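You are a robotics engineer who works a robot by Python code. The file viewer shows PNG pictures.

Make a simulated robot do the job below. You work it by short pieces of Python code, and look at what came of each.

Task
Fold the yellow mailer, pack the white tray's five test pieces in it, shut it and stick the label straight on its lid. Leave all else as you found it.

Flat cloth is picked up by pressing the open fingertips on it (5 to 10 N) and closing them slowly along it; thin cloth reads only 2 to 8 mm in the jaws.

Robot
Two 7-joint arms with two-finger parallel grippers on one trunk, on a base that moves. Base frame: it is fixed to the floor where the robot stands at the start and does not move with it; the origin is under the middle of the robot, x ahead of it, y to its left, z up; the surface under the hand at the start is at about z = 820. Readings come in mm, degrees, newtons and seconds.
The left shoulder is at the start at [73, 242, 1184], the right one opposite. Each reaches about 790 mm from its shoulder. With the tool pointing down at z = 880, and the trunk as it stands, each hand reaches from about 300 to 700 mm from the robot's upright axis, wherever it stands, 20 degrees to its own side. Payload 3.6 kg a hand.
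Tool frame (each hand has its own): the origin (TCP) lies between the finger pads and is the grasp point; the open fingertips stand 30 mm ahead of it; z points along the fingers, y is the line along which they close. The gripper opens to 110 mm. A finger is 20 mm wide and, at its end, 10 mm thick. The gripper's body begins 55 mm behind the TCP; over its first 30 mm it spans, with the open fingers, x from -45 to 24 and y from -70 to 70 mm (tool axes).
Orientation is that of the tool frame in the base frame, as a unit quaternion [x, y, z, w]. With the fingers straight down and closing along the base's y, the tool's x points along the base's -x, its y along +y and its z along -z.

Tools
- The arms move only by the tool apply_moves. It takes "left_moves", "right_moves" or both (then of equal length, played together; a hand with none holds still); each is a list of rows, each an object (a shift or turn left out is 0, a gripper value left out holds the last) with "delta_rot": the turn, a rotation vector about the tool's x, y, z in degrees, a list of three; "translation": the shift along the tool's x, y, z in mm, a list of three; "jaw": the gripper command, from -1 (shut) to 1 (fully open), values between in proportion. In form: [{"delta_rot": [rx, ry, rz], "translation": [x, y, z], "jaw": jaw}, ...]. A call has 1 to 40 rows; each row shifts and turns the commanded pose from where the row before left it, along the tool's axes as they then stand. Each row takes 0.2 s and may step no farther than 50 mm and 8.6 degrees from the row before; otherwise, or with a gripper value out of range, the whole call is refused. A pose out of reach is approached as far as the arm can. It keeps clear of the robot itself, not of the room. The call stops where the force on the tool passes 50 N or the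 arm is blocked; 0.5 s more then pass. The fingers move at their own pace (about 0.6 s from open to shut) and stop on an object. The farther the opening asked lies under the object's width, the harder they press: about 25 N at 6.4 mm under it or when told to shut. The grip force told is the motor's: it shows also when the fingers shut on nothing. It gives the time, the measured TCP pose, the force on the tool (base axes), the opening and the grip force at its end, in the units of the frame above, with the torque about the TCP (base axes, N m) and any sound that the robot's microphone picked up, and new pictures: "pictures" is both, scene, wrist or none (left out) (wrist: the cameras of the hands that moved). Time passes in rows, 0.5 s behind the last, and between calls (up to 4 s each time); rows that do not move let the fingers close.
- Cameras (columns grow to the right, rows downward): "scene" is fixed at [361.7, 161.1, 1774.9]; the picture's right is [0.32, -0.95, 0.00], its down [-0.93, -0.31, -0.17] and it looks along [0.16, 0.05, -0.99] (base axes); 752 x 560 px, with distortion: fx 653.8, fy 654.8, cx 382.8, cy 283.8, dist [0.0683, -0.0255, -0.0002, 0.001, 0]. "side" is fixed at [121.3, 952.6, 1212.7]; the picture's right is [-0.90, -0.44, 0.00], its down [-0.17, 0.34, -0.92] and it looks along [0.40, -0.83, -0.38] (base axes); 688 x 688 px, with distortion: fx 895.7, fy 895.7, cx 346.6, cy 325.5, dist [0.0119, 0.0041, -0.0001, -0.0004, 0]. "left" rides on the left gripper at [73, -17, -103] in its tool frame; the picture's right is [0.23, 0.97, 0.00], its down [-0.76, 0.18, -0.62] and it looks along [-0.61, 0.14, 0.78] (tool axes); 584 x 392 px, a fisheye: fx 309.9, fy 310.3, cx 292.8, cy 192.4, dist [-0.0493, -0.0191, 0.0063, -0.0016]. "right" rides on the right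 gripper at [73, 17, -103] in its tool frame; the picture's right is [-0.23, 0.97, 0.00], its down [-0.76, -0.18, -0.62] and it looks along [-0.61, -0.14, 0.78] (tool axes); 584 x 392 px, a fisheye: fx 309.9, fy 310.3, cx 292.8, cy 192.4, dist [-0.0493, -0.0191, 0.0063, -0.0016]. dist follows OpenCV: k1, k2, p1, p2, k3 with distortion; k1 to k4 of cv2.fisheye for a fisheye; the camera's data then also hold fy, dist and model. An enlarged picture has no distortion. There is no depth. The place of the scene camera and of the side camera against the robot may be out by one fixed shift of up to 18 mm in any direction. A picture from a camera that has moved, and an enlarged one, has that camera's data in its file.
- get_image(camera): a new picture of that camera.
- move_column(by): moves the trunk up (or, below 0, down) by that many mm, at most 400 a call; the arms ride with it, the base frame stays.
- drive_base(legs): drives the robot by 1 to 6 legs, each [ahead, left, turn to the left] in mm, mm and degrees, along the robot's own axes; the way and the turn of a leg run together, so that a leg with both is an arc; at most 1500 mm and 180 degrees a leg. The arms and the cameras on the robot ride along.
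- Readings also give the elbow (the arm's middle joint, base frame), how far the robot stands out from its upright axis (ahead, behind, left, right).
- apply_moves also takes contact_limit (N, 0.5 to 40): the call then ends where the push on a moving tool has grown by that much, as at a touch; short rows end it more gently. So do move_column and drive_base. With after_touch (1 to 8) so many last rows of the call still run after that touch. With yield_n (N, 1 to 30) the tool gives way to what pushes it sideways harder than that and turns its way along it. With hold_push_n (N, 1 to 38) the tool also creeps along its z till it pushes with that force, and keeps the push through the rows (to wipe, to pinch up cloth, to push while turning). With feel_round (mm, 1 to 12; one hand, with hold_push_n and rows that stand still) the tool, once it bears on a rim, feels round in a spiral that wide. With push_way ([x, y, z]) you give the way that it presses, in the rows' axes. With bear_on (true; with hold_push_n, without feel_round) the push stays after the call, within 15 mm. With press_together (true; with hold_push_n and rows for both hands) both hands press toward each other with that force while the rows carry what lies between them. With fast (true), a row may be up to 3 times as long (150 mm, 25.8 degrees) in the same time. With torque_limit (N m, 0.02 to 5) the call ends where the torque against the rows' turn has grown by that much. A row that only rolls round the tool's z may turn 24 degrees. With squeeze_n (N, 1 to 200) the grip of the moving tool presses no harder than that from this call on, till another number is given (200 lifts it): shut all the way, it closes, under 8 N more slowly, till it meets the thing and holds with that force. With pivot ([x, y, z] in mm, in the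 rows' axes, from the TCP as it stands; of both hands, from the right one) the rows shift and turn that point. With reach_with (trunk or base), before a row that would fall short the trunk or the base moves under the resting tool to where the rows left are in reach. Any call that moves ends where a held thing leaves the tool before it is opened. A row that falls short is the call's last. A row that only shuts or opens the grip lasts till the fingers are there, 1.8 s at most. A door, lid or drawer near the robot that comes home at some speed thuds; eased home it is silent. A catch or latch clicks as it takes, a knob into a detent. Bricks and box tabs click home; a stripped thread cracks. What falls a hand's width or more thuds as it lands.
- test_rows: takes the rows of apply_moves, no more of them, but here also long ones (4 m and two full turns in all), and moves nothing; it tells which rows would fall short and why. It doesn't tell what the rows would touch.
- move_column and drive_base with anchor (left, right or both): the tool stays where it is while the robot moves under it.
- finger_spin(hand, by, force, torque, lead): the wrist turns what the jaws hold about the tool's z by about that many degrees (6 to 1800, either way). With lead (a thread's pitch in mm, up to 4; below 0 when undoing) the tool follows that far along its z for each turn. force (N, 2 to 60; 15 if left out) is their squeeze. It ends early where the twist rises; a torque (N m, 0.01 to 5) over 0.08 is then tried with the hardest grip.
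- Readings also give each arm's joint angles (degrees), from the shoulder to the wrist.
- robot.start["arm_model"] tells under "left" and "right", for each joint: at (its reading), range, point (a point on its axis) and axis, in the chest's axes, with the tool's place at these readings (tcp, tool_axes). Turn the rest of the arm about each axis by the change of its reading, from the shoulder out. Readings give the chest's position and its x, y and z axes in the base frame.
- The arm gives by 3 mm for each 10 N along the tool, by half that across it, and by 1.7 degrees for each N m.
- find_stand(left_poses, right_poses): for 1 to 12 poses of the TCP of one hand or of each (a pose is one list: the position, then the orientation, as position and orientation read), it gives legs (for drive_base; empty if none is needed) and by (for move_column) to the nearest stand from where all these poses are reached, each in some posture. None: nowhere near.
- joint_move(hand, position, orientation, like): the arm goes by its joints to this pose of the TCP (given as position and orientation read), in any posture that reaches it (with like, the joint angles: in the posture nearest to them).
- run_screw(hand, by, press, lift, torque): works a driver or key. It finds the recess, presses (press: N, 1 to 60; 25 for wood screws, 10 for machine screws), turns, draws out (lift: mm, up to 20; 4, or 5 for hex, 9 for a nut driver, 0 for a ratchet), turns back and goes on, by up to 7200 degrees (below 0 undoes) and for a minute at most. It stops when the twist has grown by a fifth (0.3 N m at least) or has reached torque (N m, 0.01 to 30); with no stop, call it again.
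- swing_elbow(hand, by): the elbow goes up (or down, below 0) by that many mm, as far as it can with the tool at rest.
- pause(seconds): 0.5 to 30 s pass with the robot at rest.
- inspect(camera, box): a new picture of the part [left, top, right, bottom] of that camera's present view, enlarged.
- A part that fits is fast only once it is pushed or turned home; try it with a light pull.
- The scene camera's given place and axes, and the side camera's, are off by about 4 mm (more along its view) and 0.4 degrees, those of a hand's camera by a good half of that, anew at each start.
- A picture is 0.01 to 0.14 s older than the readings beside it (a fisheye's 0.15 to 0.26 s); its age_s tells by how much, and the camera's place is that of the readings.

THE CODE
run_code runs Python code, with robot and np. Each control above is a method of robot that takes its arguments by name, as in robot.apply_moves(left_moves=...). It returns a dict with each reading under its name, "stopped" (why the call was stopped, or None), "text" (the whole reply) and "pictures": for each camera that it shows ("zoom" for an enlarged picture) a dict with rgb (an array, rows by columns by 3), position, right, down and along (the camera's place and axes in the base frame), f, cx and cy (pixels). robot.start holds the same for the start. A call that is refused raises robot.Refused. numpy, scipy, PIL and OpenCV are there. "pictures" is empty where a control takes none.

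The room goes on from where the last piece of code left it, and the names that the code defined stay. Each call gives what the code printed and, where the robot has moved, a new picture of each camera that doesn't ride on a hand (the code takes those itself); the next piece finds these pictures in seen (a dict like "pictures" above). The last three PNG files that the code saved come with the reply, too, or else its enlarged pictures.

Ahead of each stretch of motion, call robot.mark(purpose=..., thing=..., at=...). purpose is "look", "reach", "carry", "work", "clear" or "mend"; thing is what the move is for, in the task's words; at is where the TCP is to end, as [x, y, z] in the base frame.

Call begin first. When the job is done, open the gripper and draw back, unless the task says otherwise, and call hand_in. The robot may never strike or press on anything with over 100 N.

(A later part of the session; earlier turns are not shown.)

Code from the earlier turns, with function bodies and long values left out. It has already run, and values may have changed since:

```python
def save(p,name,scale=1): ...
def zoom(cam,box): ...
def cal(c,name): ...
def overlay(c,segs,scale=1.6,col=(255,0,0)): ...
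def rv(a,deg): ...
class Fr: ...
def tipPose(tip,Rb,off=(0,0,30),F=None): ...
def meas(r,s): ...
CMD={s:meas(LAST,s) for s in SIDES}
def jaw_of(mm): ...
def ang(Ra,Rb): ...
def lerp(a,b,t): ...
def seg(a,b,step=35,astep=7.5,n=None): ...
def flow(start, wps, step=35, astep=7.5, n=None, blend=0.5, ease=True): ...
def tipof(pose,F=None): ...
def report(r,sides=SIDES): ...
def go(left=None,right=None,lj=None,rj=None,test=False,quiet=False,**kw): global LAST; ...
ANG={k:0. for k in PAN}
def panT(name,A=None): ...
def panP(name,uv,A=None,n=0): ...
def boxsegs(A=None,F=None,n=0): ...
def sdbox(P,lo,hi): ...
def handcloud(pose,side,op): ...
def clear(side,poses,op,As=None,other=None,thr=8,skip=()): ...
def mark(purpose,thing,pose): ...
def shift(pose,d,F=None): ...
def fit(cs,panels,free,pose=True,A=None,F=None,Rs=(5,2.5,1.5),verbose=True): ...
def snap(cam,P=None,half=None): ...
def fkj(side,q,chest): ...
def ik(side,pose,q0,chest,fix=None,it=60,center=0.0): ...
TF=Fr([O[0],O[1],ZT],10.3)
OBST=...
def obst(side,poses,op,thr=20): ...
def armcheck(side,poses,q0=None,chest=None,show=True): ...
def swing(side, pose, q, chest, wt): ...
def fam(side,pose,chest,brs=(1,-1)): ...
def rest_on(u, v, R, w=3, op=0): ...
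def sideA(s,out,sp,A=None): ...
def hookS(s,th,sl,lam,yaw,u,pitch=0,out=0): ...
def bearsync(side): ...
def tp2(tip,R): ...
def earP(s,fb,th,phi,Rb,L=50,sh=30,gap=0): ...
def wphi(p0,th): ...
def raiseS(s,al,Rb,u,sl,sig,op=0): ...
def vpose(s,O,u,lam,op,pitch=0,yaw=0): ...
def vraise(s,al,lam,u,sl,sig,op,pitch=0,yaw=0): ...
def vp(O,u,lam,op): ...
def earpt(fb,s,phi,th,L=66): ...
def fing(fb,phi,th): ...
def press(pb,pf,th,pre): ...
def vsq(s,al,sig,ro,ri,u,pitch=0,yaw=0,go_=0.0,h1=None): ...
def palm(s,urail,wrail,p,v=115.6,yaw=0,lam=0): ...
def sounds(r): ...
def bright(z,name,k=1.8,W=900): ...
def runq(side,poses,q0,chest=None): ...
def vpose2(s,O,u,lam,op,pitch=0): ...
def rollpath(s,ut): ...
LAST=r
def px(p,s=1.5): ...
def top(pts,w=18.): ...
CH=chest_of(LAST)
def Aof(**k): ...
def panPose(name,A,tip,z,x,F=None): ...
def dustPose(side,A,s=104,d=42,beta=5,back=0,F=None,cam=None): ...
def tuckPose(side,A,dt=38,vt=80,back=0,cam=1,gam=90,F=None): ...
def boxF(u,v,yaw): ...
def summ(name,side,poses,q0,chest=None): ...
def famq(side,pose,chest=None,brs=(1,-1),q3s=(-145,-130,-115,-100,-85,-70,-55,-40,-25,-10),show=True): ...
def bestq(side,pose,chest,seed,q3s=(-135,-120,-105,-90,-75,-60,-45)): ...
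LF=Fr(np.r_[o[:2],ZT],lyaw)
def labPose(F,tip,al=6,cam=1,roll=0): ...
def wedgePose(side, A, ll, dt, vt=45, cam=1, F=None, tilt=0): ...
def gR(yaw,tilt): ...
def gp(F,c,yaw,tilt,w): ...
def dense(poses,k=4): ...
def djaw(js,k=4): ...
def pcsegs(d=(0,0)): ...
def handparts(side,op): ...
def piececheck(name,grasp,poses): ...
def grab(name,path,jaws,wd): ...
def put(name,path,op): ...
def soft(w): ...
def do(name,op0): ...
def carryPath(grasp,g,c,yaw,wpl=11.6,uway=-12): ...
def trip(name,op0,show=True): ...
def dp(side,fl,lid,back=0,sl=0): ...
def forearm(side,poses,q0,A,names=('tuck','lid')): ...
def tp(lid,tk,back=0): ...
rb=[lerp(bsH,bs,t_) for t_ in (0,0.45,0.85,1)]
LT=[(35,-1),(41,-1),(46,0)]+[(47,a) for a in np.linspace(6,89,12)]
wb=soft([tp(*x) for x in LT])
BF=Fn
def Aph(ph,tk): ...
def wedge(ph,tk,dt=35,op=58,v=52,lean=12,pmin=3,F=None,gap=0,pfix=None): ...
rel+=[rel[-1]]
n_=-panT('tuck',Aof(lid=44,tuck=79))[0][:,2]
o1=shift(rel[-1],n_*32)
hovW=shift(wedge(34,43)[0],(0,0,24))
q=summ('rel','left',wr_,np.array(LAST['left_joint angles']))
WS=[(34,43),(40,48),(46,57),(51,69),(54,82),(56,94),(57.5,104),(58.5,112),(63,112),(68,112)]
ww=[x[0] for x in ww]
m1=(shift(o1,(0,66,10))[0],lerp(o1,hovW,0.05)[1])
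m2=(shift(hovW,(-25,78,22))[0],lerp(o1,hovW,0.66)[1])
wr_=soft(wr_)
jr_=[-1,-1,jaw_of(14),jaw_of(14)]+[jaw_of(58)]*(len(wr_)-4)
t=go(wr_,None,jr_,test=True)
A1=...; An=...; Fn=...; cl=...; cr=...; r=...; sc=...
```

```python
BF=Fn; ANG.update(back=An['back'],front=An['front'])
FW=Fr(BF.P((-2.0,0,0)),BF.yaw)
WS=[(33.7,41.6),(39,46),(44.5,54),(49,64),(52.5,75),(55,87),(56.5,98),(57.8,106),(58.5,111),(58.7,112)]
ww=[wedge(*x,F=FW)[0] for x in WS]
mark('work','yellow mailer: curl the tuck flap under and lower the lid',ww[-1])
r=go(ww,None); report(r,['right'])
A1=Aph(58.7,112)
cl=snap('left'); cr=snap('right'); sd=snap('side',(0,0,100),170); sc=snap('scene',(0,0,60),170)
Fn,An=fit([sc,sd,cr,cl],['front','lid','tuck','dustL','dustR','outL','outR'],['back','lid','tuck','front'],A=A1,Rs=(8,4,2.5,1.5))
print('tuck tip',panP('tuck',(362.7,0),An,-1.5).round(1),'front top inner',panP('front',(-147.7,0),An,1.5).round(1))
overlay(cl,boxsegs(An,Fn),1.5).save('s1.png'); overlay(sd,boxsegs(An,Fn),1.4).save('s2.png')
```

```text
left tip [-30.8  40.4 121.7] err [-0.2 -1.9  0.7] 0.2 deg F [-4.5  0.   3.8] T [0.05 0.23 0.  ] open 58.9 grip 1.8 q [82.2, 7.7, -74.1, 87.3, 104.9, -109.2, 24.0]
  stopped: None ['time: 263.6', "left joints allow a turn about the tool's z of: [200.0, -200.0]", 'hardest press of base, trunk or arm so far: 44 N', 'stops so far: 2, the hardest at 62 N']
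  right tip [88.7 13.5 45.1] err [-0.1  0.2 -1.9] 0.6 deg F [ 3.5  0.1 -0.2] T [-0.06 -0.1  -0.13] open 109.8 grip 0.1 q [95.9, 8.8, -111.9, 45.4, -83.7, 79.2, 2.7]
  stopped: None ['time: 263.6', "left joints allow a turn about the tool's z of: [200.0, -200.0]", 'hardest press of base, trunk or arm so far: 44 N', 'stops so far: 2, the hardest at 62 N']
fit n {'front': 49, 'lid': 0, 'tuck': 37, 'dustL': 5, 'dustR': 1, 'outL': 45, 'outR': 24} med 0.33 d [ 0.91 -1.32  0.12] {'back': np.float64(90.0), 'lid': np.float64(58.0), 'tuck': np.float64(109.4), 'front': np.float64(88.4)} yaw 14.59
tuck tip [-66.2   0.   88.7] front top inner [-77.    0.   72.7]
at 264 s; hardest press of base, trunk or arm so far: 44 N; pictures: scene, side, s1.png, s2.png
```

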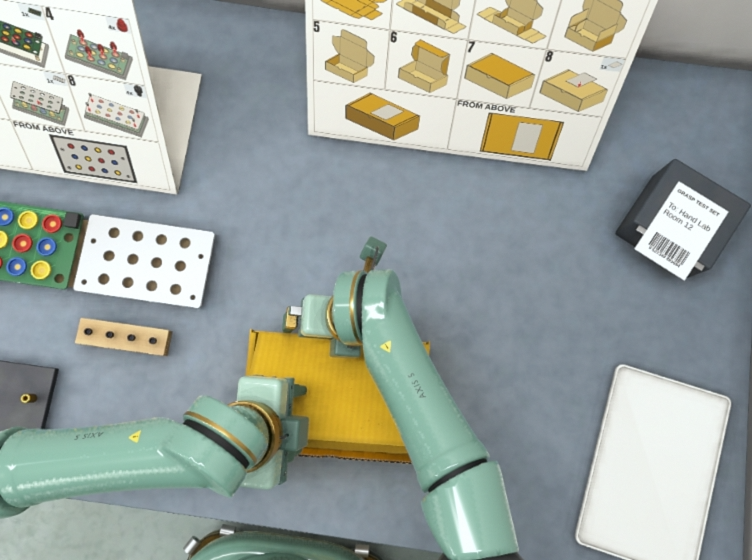

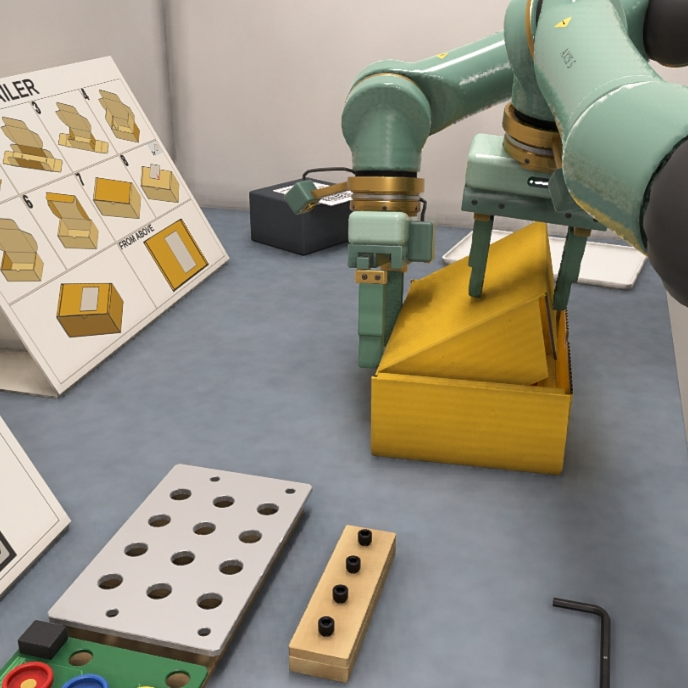

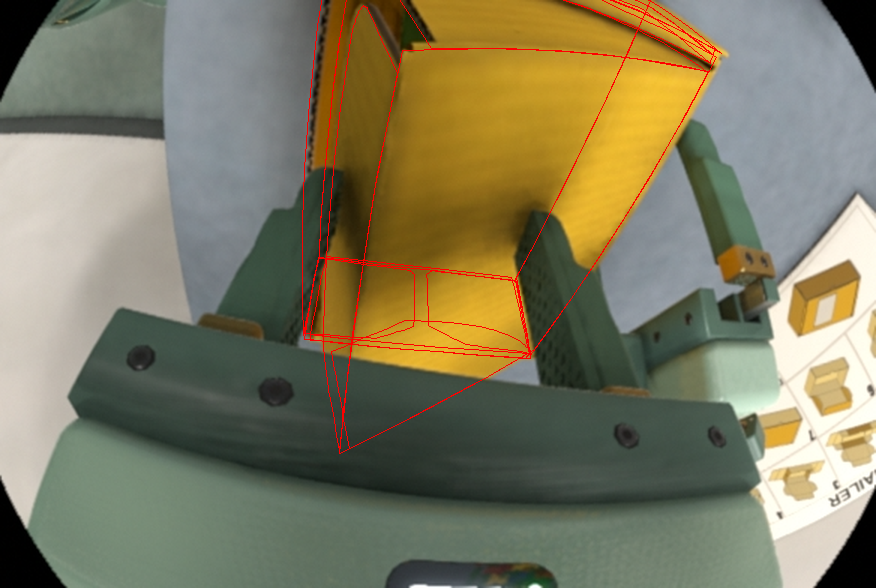

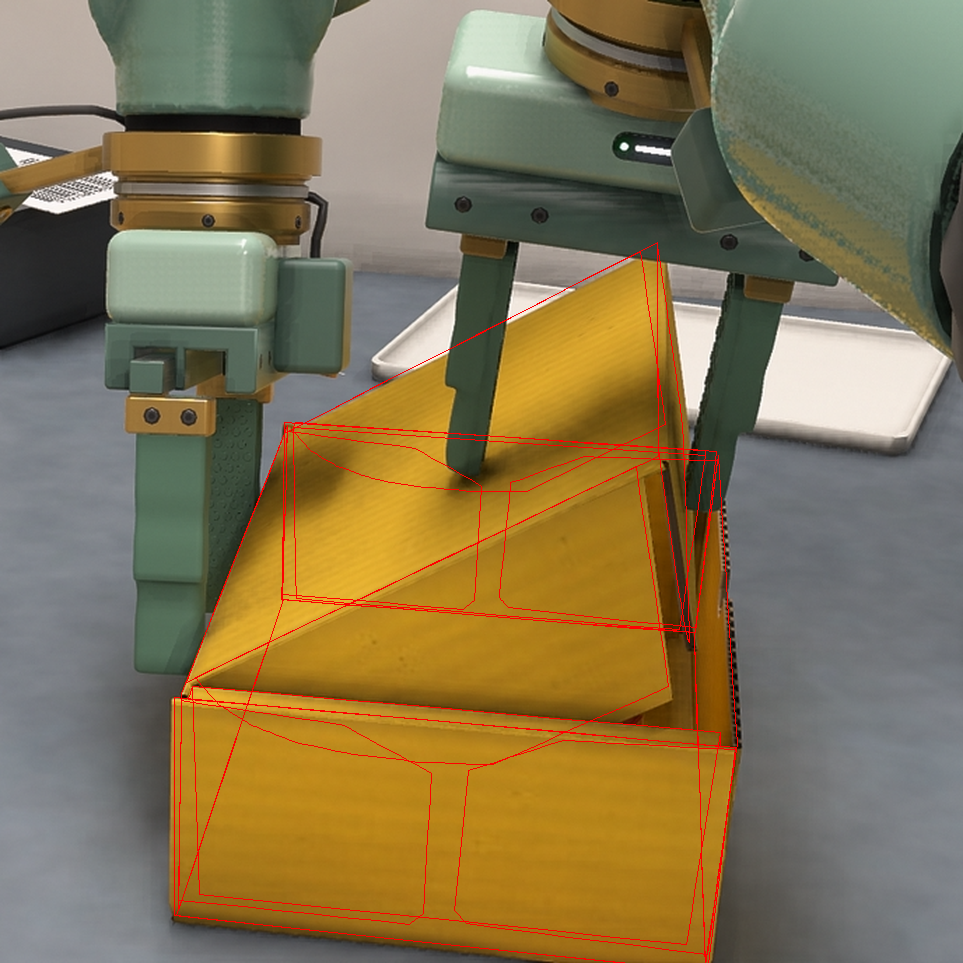

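```python
def presser(ph,p,op,ll=58,v=52,lean=12,F=None,dw=0):
    a=panP('lid',(297.5-ll,v),Aph(ph,90),-1.5)+np.array([0,0,dw]); R=rv([0,1,0],-p)@gR(-90,lean)
    return tipPose(a,R,off=(10,op/2,30),F=F)
wc=[wedge(61,112,F=FW)[0],wedge(65,112,F=FW)[0],wedge(69,111,F=FW)[0]]
seq=[(73,14,58),(77,11,68),(81,8,80),(85,6,80),(88,5,80),(90,5,80),(90.8,5,80)]
wc+=[presser(*x,F=FW) for x in seq]
jc=[None]*4+[jaw_of(80)]*6
print([tuple(tipof(p).round(0).astype(int).tolist()) for p in wc])
As=[Aph(a,b) for a,b in ((61,112),(65,112),(69,111),(73,105),(77,98),(81,94),(85,91),(88,89),(90,88),(90.8,88))]
clear('left',wc,[58,58,58,58,68,80,80,80,80,80],As,thr=8,other=(CMD['right'],110))
t=go(wc,None,jc,test=True)
if 'every row' in t['text']:
    mark('work','yellow mailer: tuck in and press the lid shut',wc[-1])
    r=go(wc,None,jc); report(r,['right']); print(sounds(r))
    A1=Aph(90,89)
    cl=snap('left'); cr=snap('right'); sd=snap('side',(0,0,60),150); sc=snap('scene',(0,0,60),150)
    save(cl,'s1.png',1.5); save(sd,'s2.png',1.4); save(sc,'s3.png',1.4)
```

```text
[(-32, 42, 117), (-35, 42, 109), (-38, 42, 101), (-40, 42, 96), (-47, 42, 90), (-55, 42, 85), (-55, 42, 80), (-56, 42, 76), (-56, 42, 73), (-56, 42, 72)]
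clear left {('lid', 'f+'): (-0.3, 0), ('tuck', 'f-'): (0.2, 3), 'hand': (47.2, 0), ('lid', 'f-'): (8.0, 3), ('lid', 'F-'): (8.0, 3), ('tuck', 'F-'): (6.7, 3), ('front', 'f-'): (7.8, 4)}
test 10 rows: every row is in reach
  left tip [-52.3  41.4  70.5] err [ 3.3 -0.9 -1.1] 0.9 deg F [-0.2  0.1  4.8] T [-0.02 -0.19 -0.01] open 80.1 grip 0.7 q [76.3, 9.3, -77.1, 91.8, 97.0, -104.7, 24.6]
  stopped: None ['time: 266.0', "left joints allow a turn about the tool's z of: [190.0, -150.0]", 'hardest press of base, trunk or arm so far: 44 N', 'stops so far: 2, the hardest at 62 N']
  right tip [87.8 13.4 45. ] err [-0.8  0.2 -2. ] 0.5 deg F [ 0.9  0.4 -0.1] T [-0.02 -0.03 -0.03] open 109.8 grip 0.0 q [95.9, 8.7, -111.9, 45.4, -83.7, 79.4, 2.4]
  stopped: None ['time: 266.0', "left joints allow a turn about the tool's z of: [190.0, -150.0]", 'hardest press of base, trunk or arm so far: 44 N', 'stops so far: 2, the hardest at 62 N']
[]
at 266 s; hardest press of base, trunk or arm so far: 44 N; pictures: scene, side, s1.png, s2.png, s3.png
```

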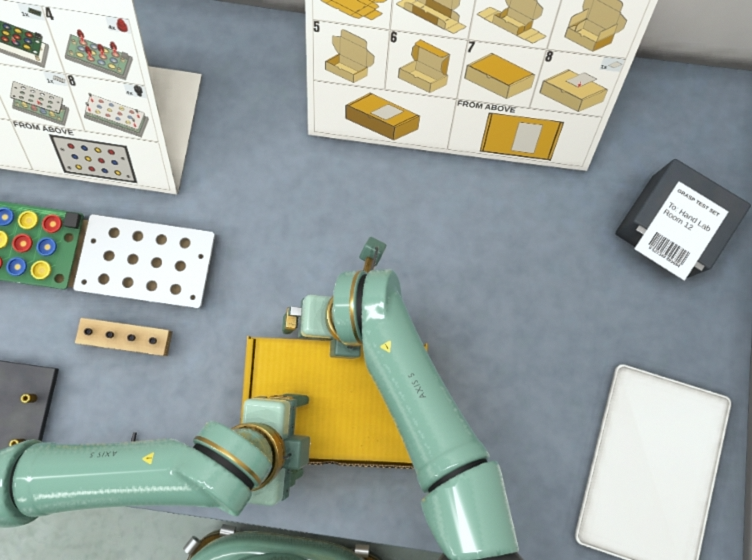

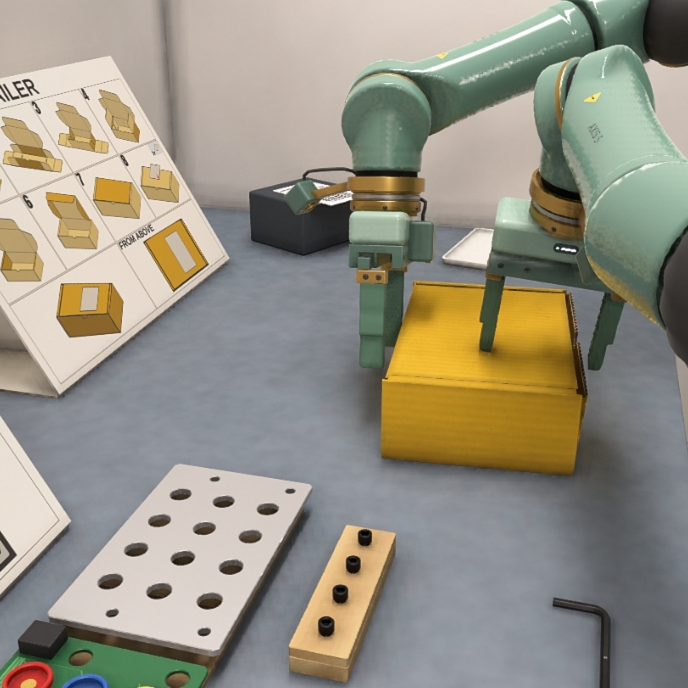

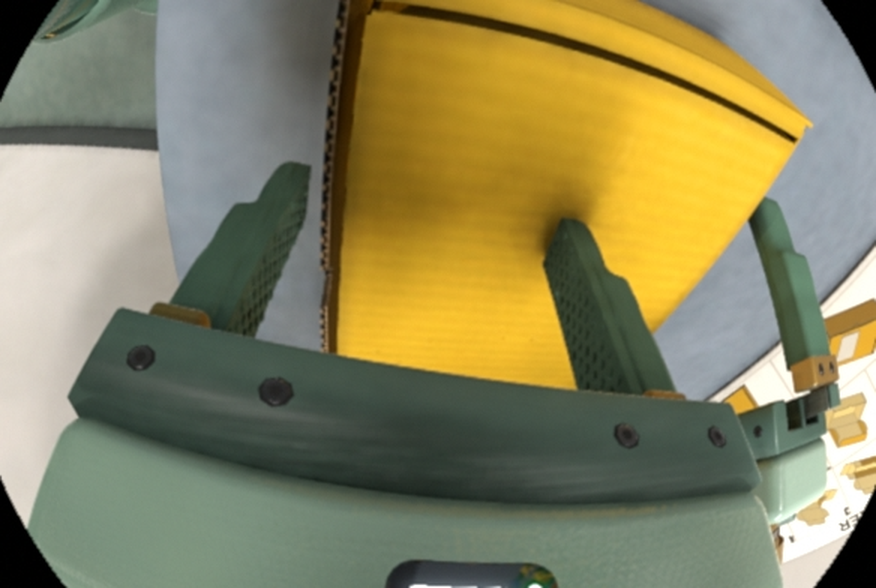

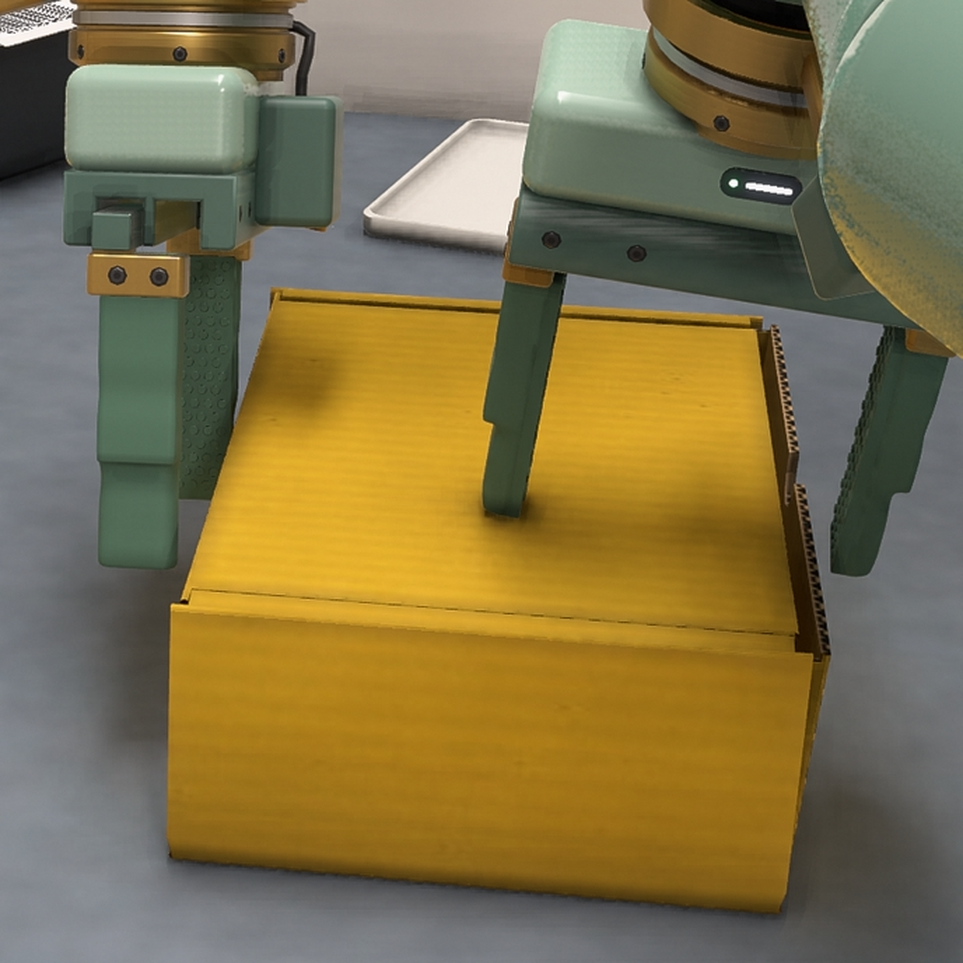

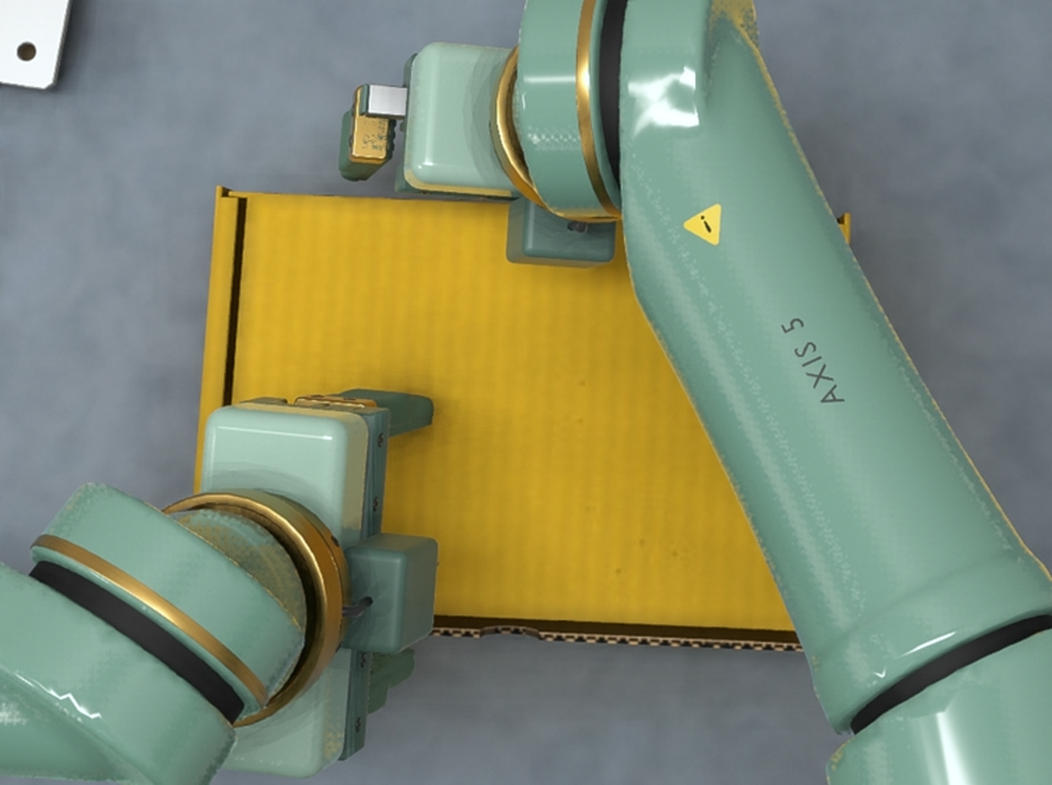

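```python
Fn,An=fit([sc,sd,cr,cl],['front','lid','back','outL','outR'],['back','lid','front'],A=Aof(back=90.5,lid=90,tuck=89,front=85),F=Fr(BF.P((-6,0,0)),BF.yaw-1),Rs=(6,3,2,1.5))
overlay(sd,boxsegs(An,Fn),1.4).save('s1.png')
z=snap('side',(-75,115,45),55); save(z,'s2.png',1.3)
zl_=cal(zoom('left',[170,0,310,94]),'left'); save(zl_,'s3.png',1.5)
m=meas(LAST,'left'); print('front finger tip',Fn.inv(m[0]+m[1]@np.array([10,-40,30])).round(1),'presser',Fn.inv(m[0]+m[1]@np.array([10,40,30])).round(1))
```

```text
fit n {'front': 70, 'lid': 0, 'back': 0, 'outL': 35, 'outR': 26} med 0.2 d [1.68 0.12 2.49] {'back': np.float64(90.5), 'lid': np.float64(90.0), 'front': np.float64(90.0)} yaw 15.96
front finger tip [-86.2  53.3  64.4] presser [-6.6 51.4 72.5]
at 266 s; hardest press of base, trunk or arm so far: 44 N; pictures: s1.png, s2.png, s3.png
```

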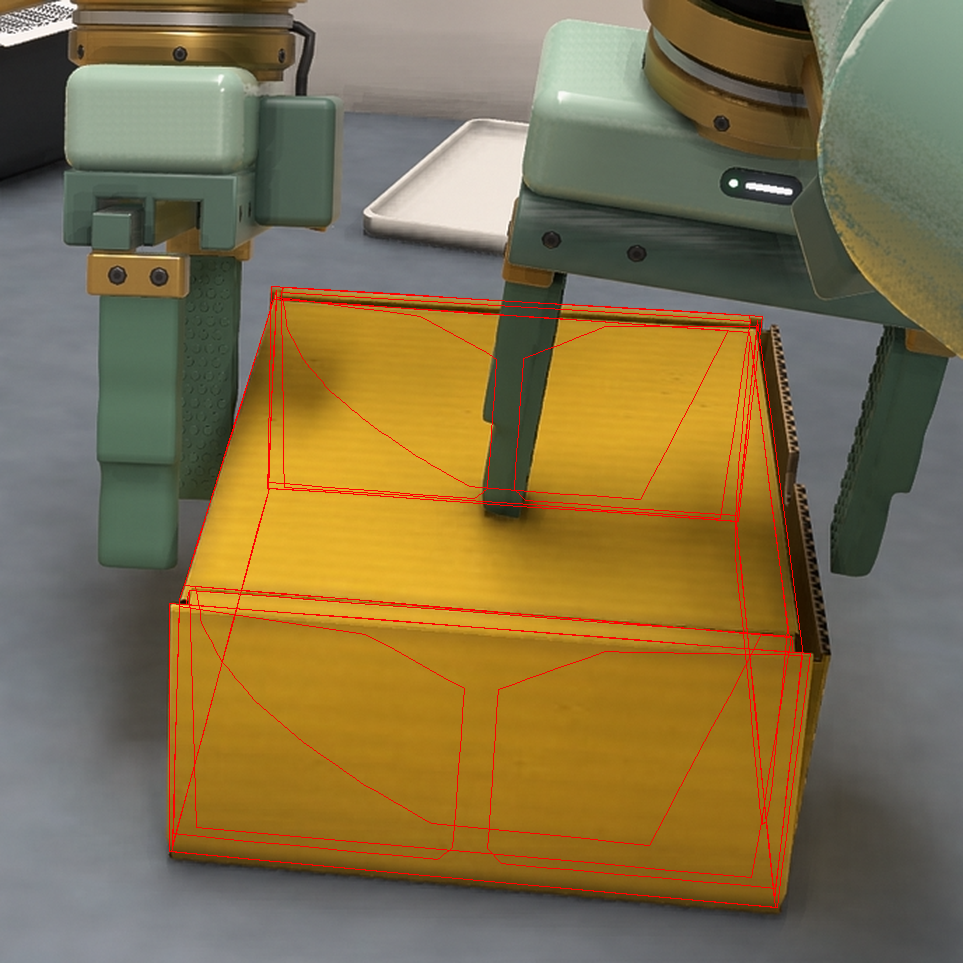

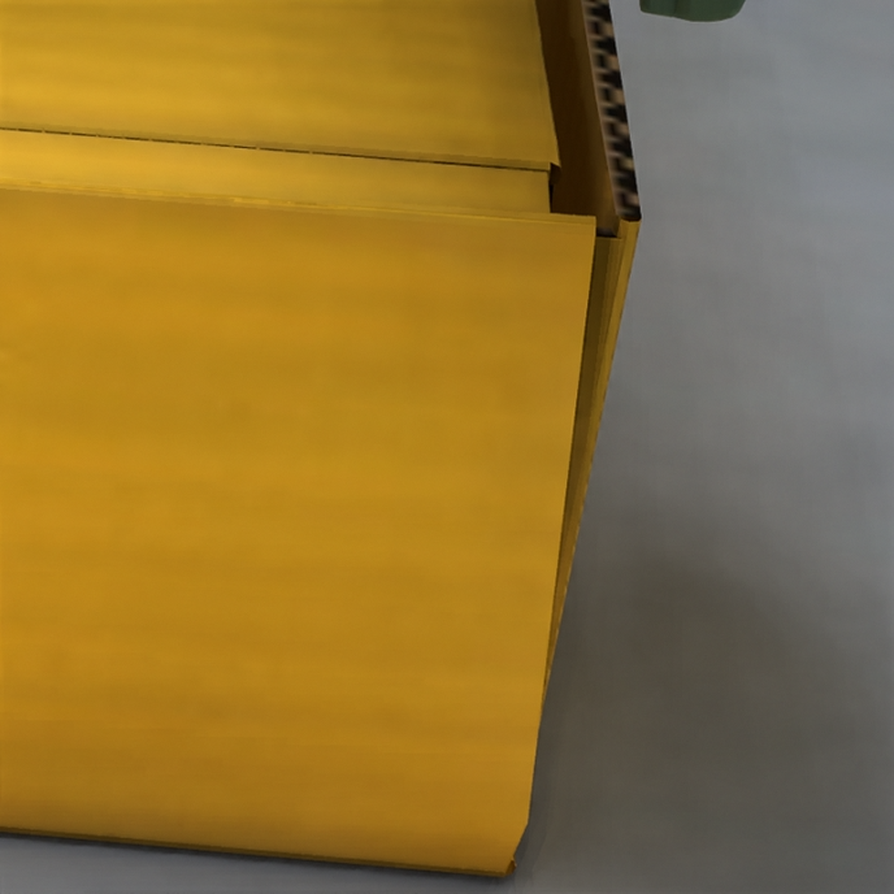

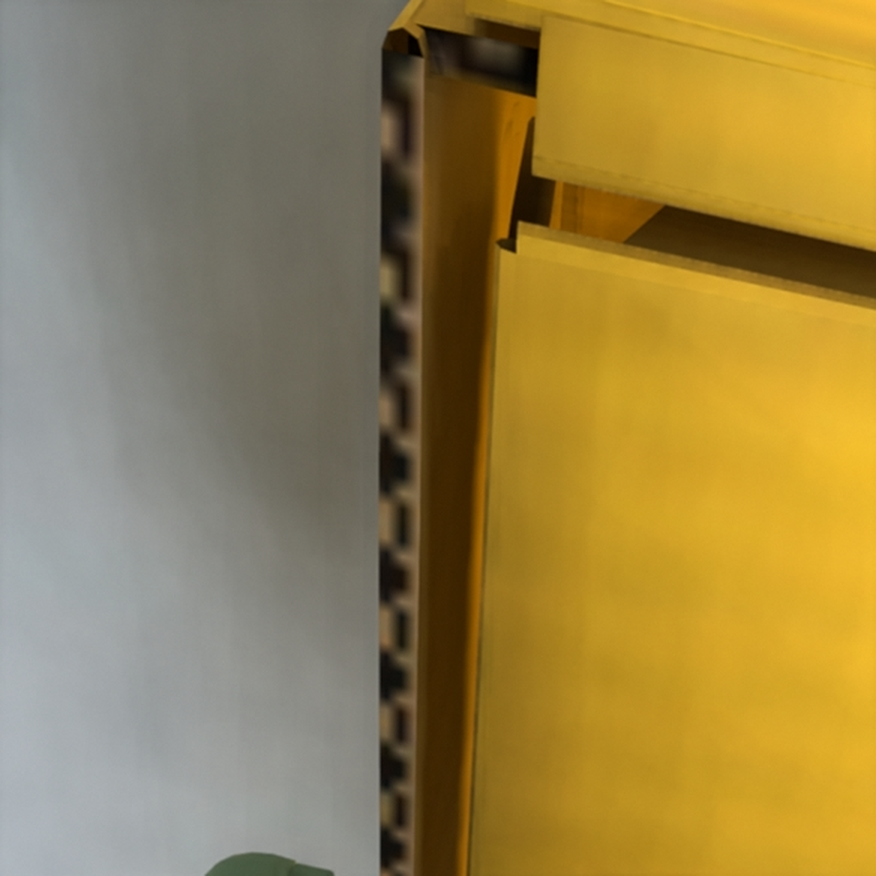

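```python
BF=Fn; ANG.update(back=90.5,lid=90,tuck=89,front=84.7)
p0=CMD['left']; w=[shift(p0,(d,0,min(1.5,d*0.4))) for d in (4,8,11,13.5,16,18)]
mark('work','yellow mailer: press the front wall square',w[-2])
r=go(w,None,contact_limit=9); report(r,['right'])
sd=snap('side',(0,0,60),150); save(sd,'s1.png',1.4); cl=snap('left'); save(cl,'s2.png',1.5)
```

```text
left tip [-31.1  41.3  72.3] err [ 1.5 -2.1 -0.8] 0.2 deg F [-5.7  2.   2.2] T [ 0.03  0.07 -0.04] open 80.8 grip 1.0 q [76.6, 8.3, -76.0, 87.5, 97.8, -104.3, 20.9]
  stopped: None ['time: 267.6', "left joints allow a turn about the tool's z of: [190.0, -150.0]", 'hardest press of base, trunk or arm so far: 44 N', 'stops so far: 2, the hardest at 62 N']
  right tip [93.3 10.4 44.9] err [-0.2 -0.2 -2.1] 0.8 deg F [ 4.4 -0.5  0.6] T [ 0.   -0.09 -0.11] open 109.8 grip 0.1 q [95.9, 8.7, -111.9, 45.4, -83.8, 79.1, 2.6]
  stopped: None ['time: 267.6', "left joints allow a turn about the tool's z of: [190.0, -150.0]", 'hardest press of base, trunk or arm so far: 44 N', 'stops so far: 2, the hardest at 62 N']
at 268 s; hardest press of base, trunk or arm so far: 44 N; pictures: scene, side, s1.png, s2.png
```

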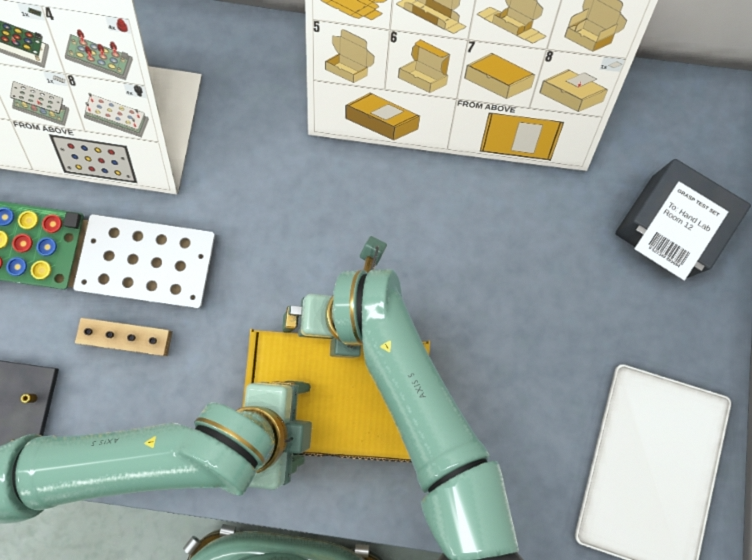

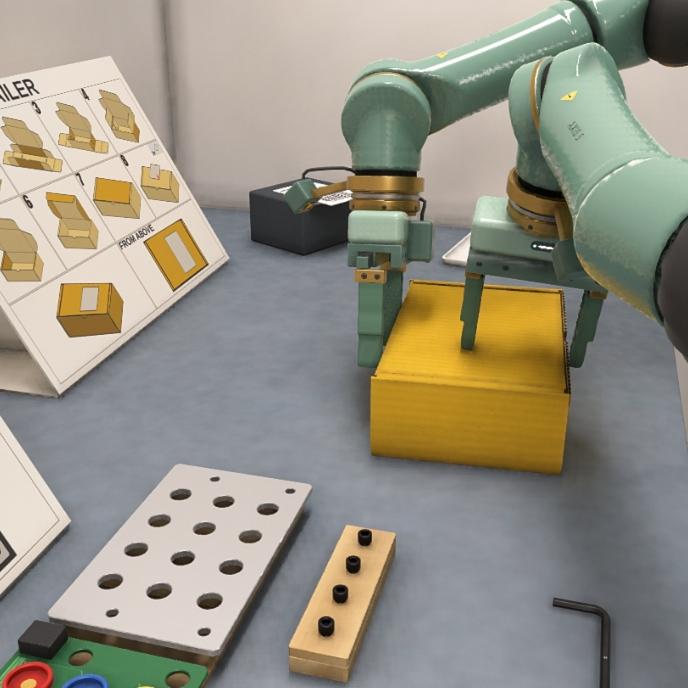

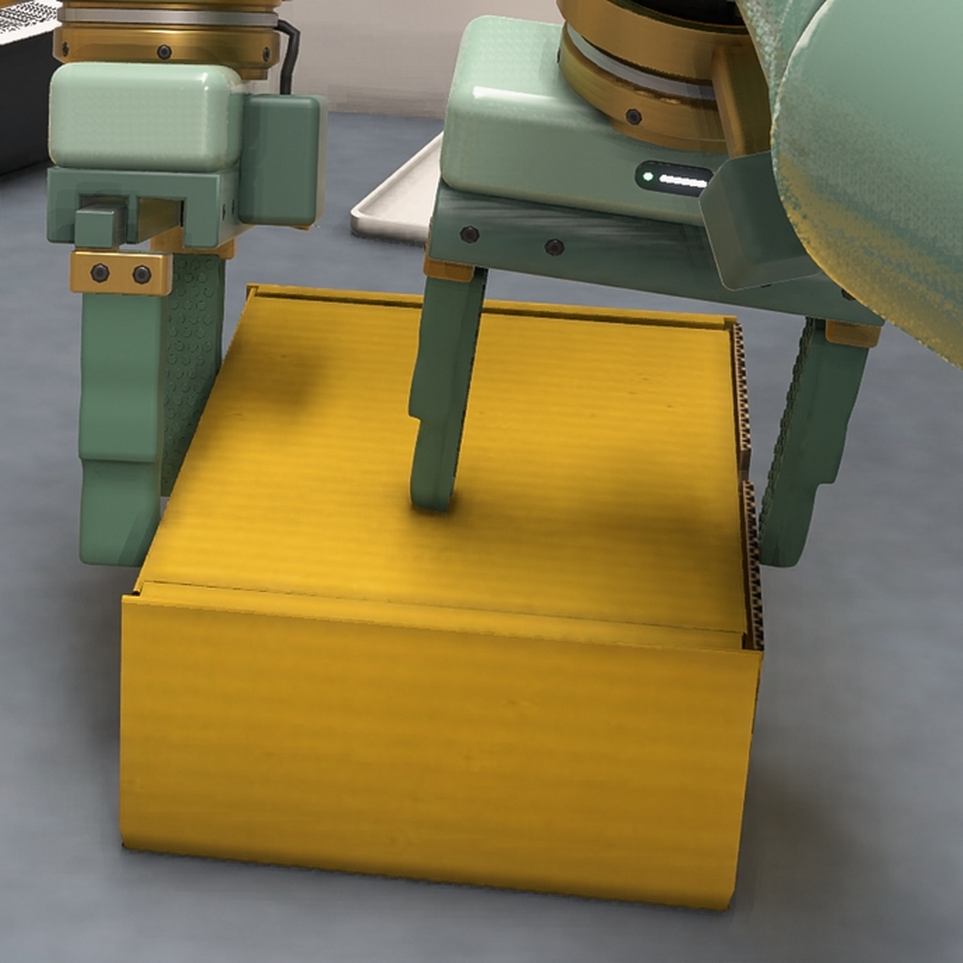

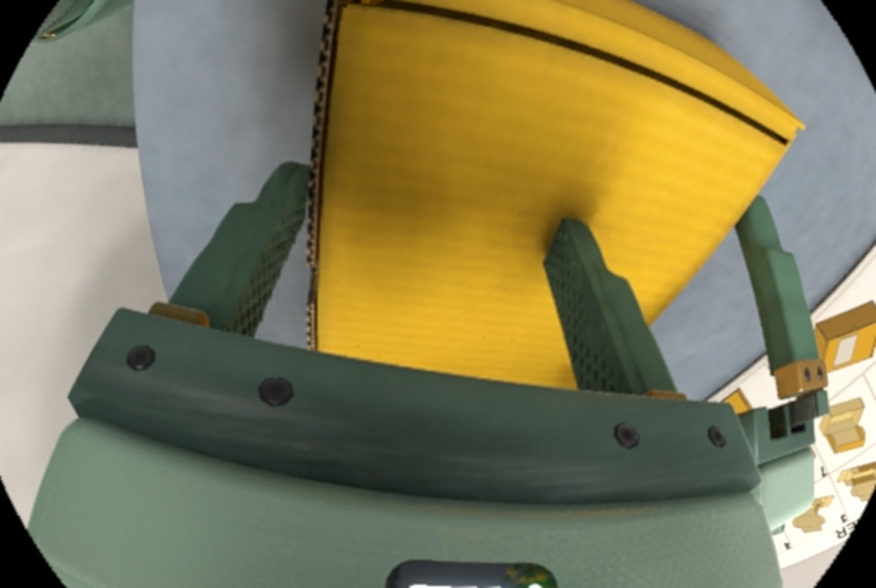

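```python
sc=snap('scene',(0,0,60),150); cr=snap('right')
Fn,An=fit([sc,sd,cr,cl],['front','lid','back','outL','outR'],[],A=Aof(back=90.5,lid=90,tuck=89,front=89.5),F=Fr(BF.P((7,0,0)),BF.yaw-1.5),Rs=(4,2,1.5))
print(TF.inv(Fn.o),Fn.yaw); BF=Fn; ANG.update(front=89)
LP=Fr(LF.o+TF.R@np.array([0,-2.5,1.5]),LF.yaw)
p0=CMD['right']; q0=np.array(LAST['right_joint angles'])
for cam in (-1,1):
  for al in (6,10):
    pre=labPose(LP,(-22,0,74.5+2),al,cam); pk=labPose(LP,(18,0,74.5),al,cam)
    up=shift(p0,(10,-10,75)); mid=(TF.P((150,-230,150)),lerp(up,pre,0.7)[1])
    w=flow(p0,[up,mid,labPose(LP,(-55,0,85),al,cam),pre],step=42,astep=8.2,blend=0.45)
    lay=labPose(BF,(-39,-10,90),al+2,cam)
    w2=[pk,shift(pk,(0,0,15)),labPose(LP,(-30,0,110),al,cam),shift(lay,(10,0,30)),lay]
    print(cam,al,len(w)); q=summ('r','right',w,q0); q=summ('lay','right',flow(pre,w2),q); t=go(None,w+w2,test=True)
```

```text
fit n {'front': 60, 'lid': 0, 'back': 0, 'outL': 45, 'outR': 19} med 0.19 d [ 0.28 -3.05  0.31] {} yaw 14.78
[ 4.67126983 57.55736163  0.        ] 14.776661152566405
-1 6 20
  r          right n20 margin  -11 wall  101 table   49 err 0.000 maxstep  14 elbow w 147 end [ 44.  23. -14.  52. 116.  26. 169.]
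  lay        right n18 margin   -6 wall  189 table   48 err 0.000 maxstep  37 elbow w  56 end [ -0.  12. -33. 123. 120.  48. 127.]
test 25 rows: right hand would fall short: row 14, 15, 16, 17, 18, 19, 20, 21, 22, 23, 24, 25 (row 14: joint 5 at its end (1 is at the shoulder); short by 17.0 mm and 6.0 degrees; another posture of the arm reaches the last pose; with reach_with the robot looks for a place from which the rows are in reach)
-1 10 20
  r          right n20 margin  -15 wall  102 table   64 err 0.000 maxstep  13 elbow w 165 end [ 47.  30. -29.  54. 133.  33. 165.]
  lay        right n18 margin    2 wall  188 table   63 err 0.000 maxstep  23 elbow w  57 end [  3.  15. -36. 125. 123.  57. 122.]
test 25 rows: right hand would fall short: row 14, 15, 16, 17, 18, 19, 20, 21, 22, 23, 24, 25 (row 14: joint 5 at its end (1 is at the shoulder); short by 8.0 mm and 3.0 degrees; another posture of the arm reaches the last pose; with reach_with the robot looks for a place from which the rows are in reach)
1 6 17
  r          right n17 margin  -10 wall  161 table   49 err 0.000 maxstep  14 elbow w 276 end [  82.   38. -119.   52.  147.   56.   35.]
  lay        right n18 margin   18 wall  119 table   48 err 0.000 maxstep  24 elbow w 176 end [ 54.  37. -96. 123. 108. 102. -26.]
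test 22 rows: right hand would fall short: row 13, 14, 15, 16, 17, 18, 19, 20, 21, 22 (row 13: joint 3, 5 at its end (1 is at the shoulder); short by 11.0 mm and 4.0 degrees; another posture of the arm reaches the last pose; with reach_with the robot looks for a place from which the rows are in reach)
1 10 17
  r          right n17 margin  -14 wall  154 table   64 err 0.000 maxstep  14 elbow w 284 end [  83.   40. -117.   54.  153.   52.   30.]
  lay        right n18 margin   12 wall  116 table   63 err 0.000 maxstep  21 elbow w 186 end [ 57.  38. -97. 125. 114. 104. -27.]
test 22 rows: right hand would fall short: row 14, 15, 16, 17, 18, 19, 20, 21, 22 (row 14: joint 3, 5 at its end (1 is at the shoulder); short by 24.0 mm and 8.0 degrees; another posture of the arm reaches the last pose; with reach_with the robot looks for a place from which the rows are in reach)
at 268 s; hardest press of base, trunk or arm so far: 44 N; pictures: scene, side, 582_zoom.png
```

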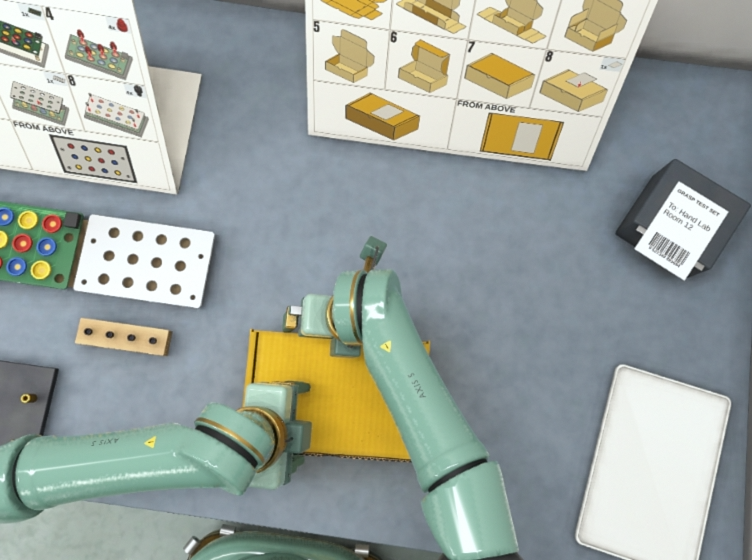

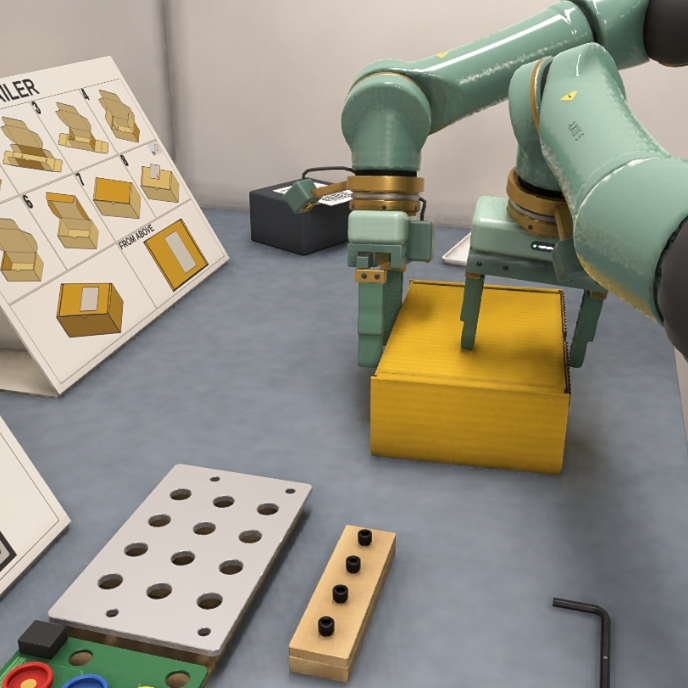

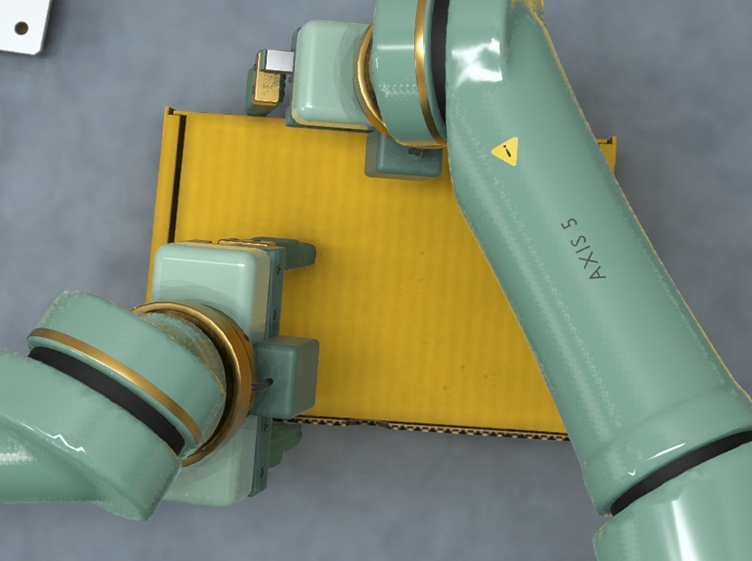

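```python
def fkpose(side,q): p,R,P,J=fkj(side,q,CH); return p,R
def jpath(side,pa,qa,pb,qb,bump=0,N=60):
    ea=pa[0]-fkpose(side,qa)[0]; eb=pb[0]-fkpose(side,qb)[0]; out=[]
    for t_ in np.linspace(0,1,N+1)[1:]:
        p,R=fkpose(side,qa+(qb-qa)*t_); out.append((p+ea*(1-t_)+eb*t_+np.array([0,0,bump*np.sin(np.pi*t_)]),R))
    out[-1]=pb; return out
def resample(start,P,step=42,astep=8.0,ease=(True,True)):
    D=[start]+P; c=np.r_[0,np.cumsum([max(np.linalg.norm(b[0]-a[0])/step,ang(a[1],b[1])/astep)+1e-9 for a,b in zip(D,D[1:])])]
    n=int(np.ceil(c[-1]+0.5*sum(ease))); wt=np.ones(n)
    if ease[0]: wt[0]=0.5
    if ease[1]: wt[-1]=0.5
    out=[]
    for x in np.cumsum(wt)/wt.sum()*c[-1]:
        j=max(1,min(np.searchsorted(c,x),len(c)-1)); out.append(lerp(D[j-1],D[j],min(1,(x-c[j-1])/(c[j]-c[j-1]))))
    return out
al=7; cam=-1
up=shift(p0,(12,-25,62)); qa=ik('right',up,q0,CH,it=40)[0]
far=labPose(LP,(-60,0,88),al,cam); pre=labPose(LP,(-22,0,76),al,cam); pk=labPose(LP,(18,0,74.5),al,cam)
lay=labPose(BF,(-39,-10,90),al+1,cam); w2=[pk,shift(pk,(0,0,15)),labPose(LP,(-30,0,110),al,cam),shift(lay,(10,0,30)),lay]
for q3 in (-120,-100,-80):
    qb,e,_=ik('right',far,np.array([75,40,q3,65,-30,-35,60.]),CH,fix=2,it=60)
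    P=seg(p0,up,n=12)+jpath('right',up,qa,far,qb)+seg(far,pre,n=8)
    w=resample(p0,P); print(q3,qb.round(0),round(e,3),len(w),[tuple(TF.inv(p[0]+p[1][:,2]*30).round(0).astype(int).tolist()) for p in w[::2]])
    q=summ('r','right',w,q0); t=go(None,w+w2,test=True)
```

```text
-120 [  86.   45. -120.   70.    2.  -66.   62.] 0.0 21 [(93, 73, 66), (119, 57, 99), (155, 54, 88), (187, 40, 85), (215, 12, 88), (237, -30, 92), (249, -85, 94), (247, -151, 94), (230, -224, 92), (195, -300, 90), (216, -337, 78)]
  r          right n21 margin  -15 wall  198 table   51 err 0.000 maxstep  28 elbow w 135 end [ 46.   7.  21.  52. 134.   9. 124.]
test 26 rows: every row is in reach
-100 [  75.   48. -100.   70.   -5.  -63.   51.] 0.001 21 [(93, 73, 66), (118, 60, 98), (151, 62, 85), (183, 51, 83), (211, 24, 86), (233, -18, 91), (246, -76, 94), (246, -144, 94), (230, -221, 92), (195, -299, 90), (216, -337, 78)]
  r          right n21 margin  -14 wall  201 table   49 err 0.000 maxstep  35 elbow w 136 end [ 46.   6.  25.  52. 141.   8. 114.]
test 26 rows: every row is in reach
-80 [ 63.  48. -80.  70. -11. -59.  40.] 0.001 22 [(93, 73, 65), (114, 64, 98), (142, 75, 83), (171, 71, 80), (199, 51, 84), (223, 13, 89), (240, -41, 93), (245, -107, 94), (237, -182, 93), (212, -261, 91), (199, -328, 84)]
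  r          right n22 margin   32 wall  143 table   52 err 0.000 maxstep  23 elbow w 252 end [ 73.  41. -98.  52. -12. -51.  51.]
test 27 rows: every row is in reach
at 268 s; hardest press of base, trunk or arm so far: 44 N; pictures: scene, side
```

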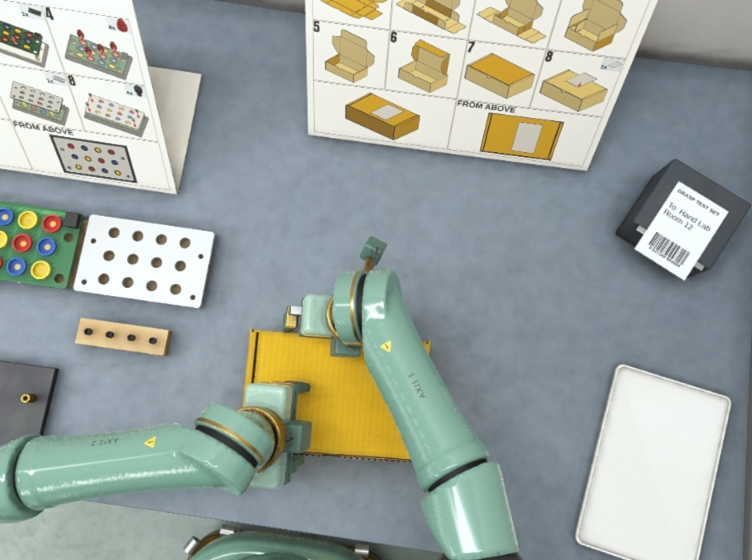

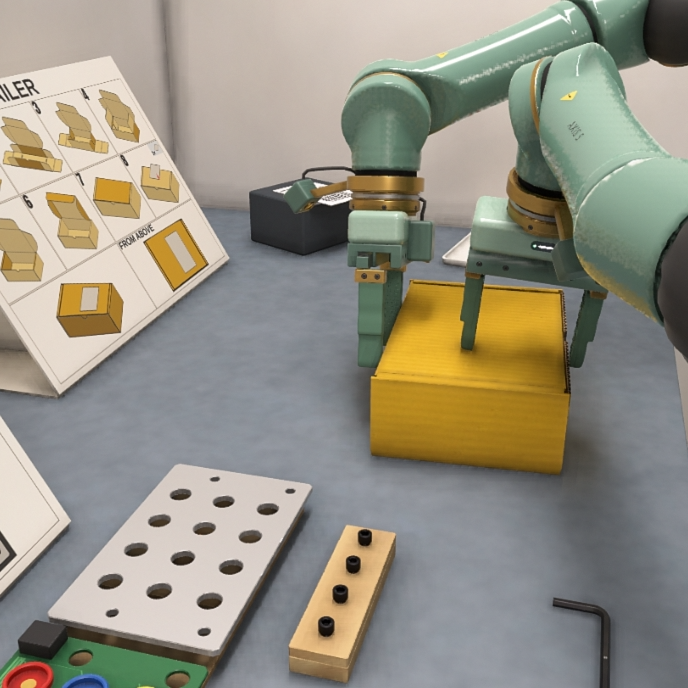

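```python
OBST.pop('pieces',None); OBST.pop('disp',None)
def dispgap(poses,op):
    return min(min(sdbox(LP.inv(handcloud(p,'right',op)),(31,-60,0),(150,60,75)).min(),sdbox(LP.inv(handcloud(p,'right',op)),(0,-38,73),(114,38,75)).min()) for p in poses)
b0=shift(p0,(5,0,3))
for q3,bump in ((-90,25),(-80,25),(-70,25),(-60,25)):
    qb,e,_=ik('right',far,np.array([75,40,q3,65,-30,-35,60.]),CH,fix=2,it=60)
    up=shift(p0,(14,-12,50)); qa=ik('right',up,q0,CH,it=40)[0]
    P=seg(p0,b0,n=2)+seg(b0,up,n=12)+jpath('right',up,qa,far,qb,bump)+seg(far,pre,n=8)
    w=resample(p0,P); print(q3,len(w),'disp gap %.0f'%dispgap(dense(w),26)); clear('right',dense(w[1:]),[110]*16+[26]*200,thr=25); obst('right',w,[110]*5+[26]*40,thr=30)
    q=summ('r','right',w,q0); t=go(None,w+w2,test=True)
```

```text
-90 21 disp gap 25
clear right {('back', 'f+'): (18.6, 0), ('lid', 'f+'): (18.6, 0)}
obst right {'tray': (16.7, 20), 'table': (28.3, 20)}
  r          right n21 margin  -13 wall  199 table   49 err 0.000 maxstep  41 elbow w 136 end [ 46.   6.  25.  52. 141.   8. 115.]
test 26 rows: every row is in reach
-80 21 disp gap 25
clear right {('back', 'f+'): (18.2, 0), ('lid', 'f+'): (18.2, 0)}
obst right {'tray': (16.7, 20), 'table': (28.3, 20)}
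  r          right n21 margin  -16 wall  203 table   49 err 0.000 maxstep  32 elbow w 137 end [ 46.   5.  26.  52. 144.   8. 111.]
test 26 rows: every row is in reach
-70 22 disp gap 25
clear right {('back', 'f+'): (16.9, 0), ('lid', 'f+'): (16.9, 0)}
obst right {'tray': (16.7, 21), 'table': (28.3, 21)}
  r          right n22 margin   30 wall  142 table   52 err 0.000 maxstep  23 elbow w 250 end [ 73.  41. -97.  52. -12. -51.  51.]
test 27 rows: every row is in reach
-60 22 disp gap 25
clear right {('back', 'f+'): (16.7, 0), ('lid', 'f+'): (16.7, 0), ('back', 'F+'): (24.1, 3), ('lid', 'F+'): (24.1, 3), ('outR', 'body'): (22.2, 40), ('back', 'body'): (24.6, 39), ('spR', 'body'): (24.3, 40)}
obst right {'tray': (16.7, 21), 'table': (28.3, 21)}
  r          right n22 margin   30 wall  142 table   52 err 0.000 maxstep  21 elbow w 248 end [ 72.  41. -95.  52. -13. -51.  50.]
test 27 rows: every row is in reach
at 268 s; hardest press of base, trunk or arm so far: 44 N; pictures: scene, side
```

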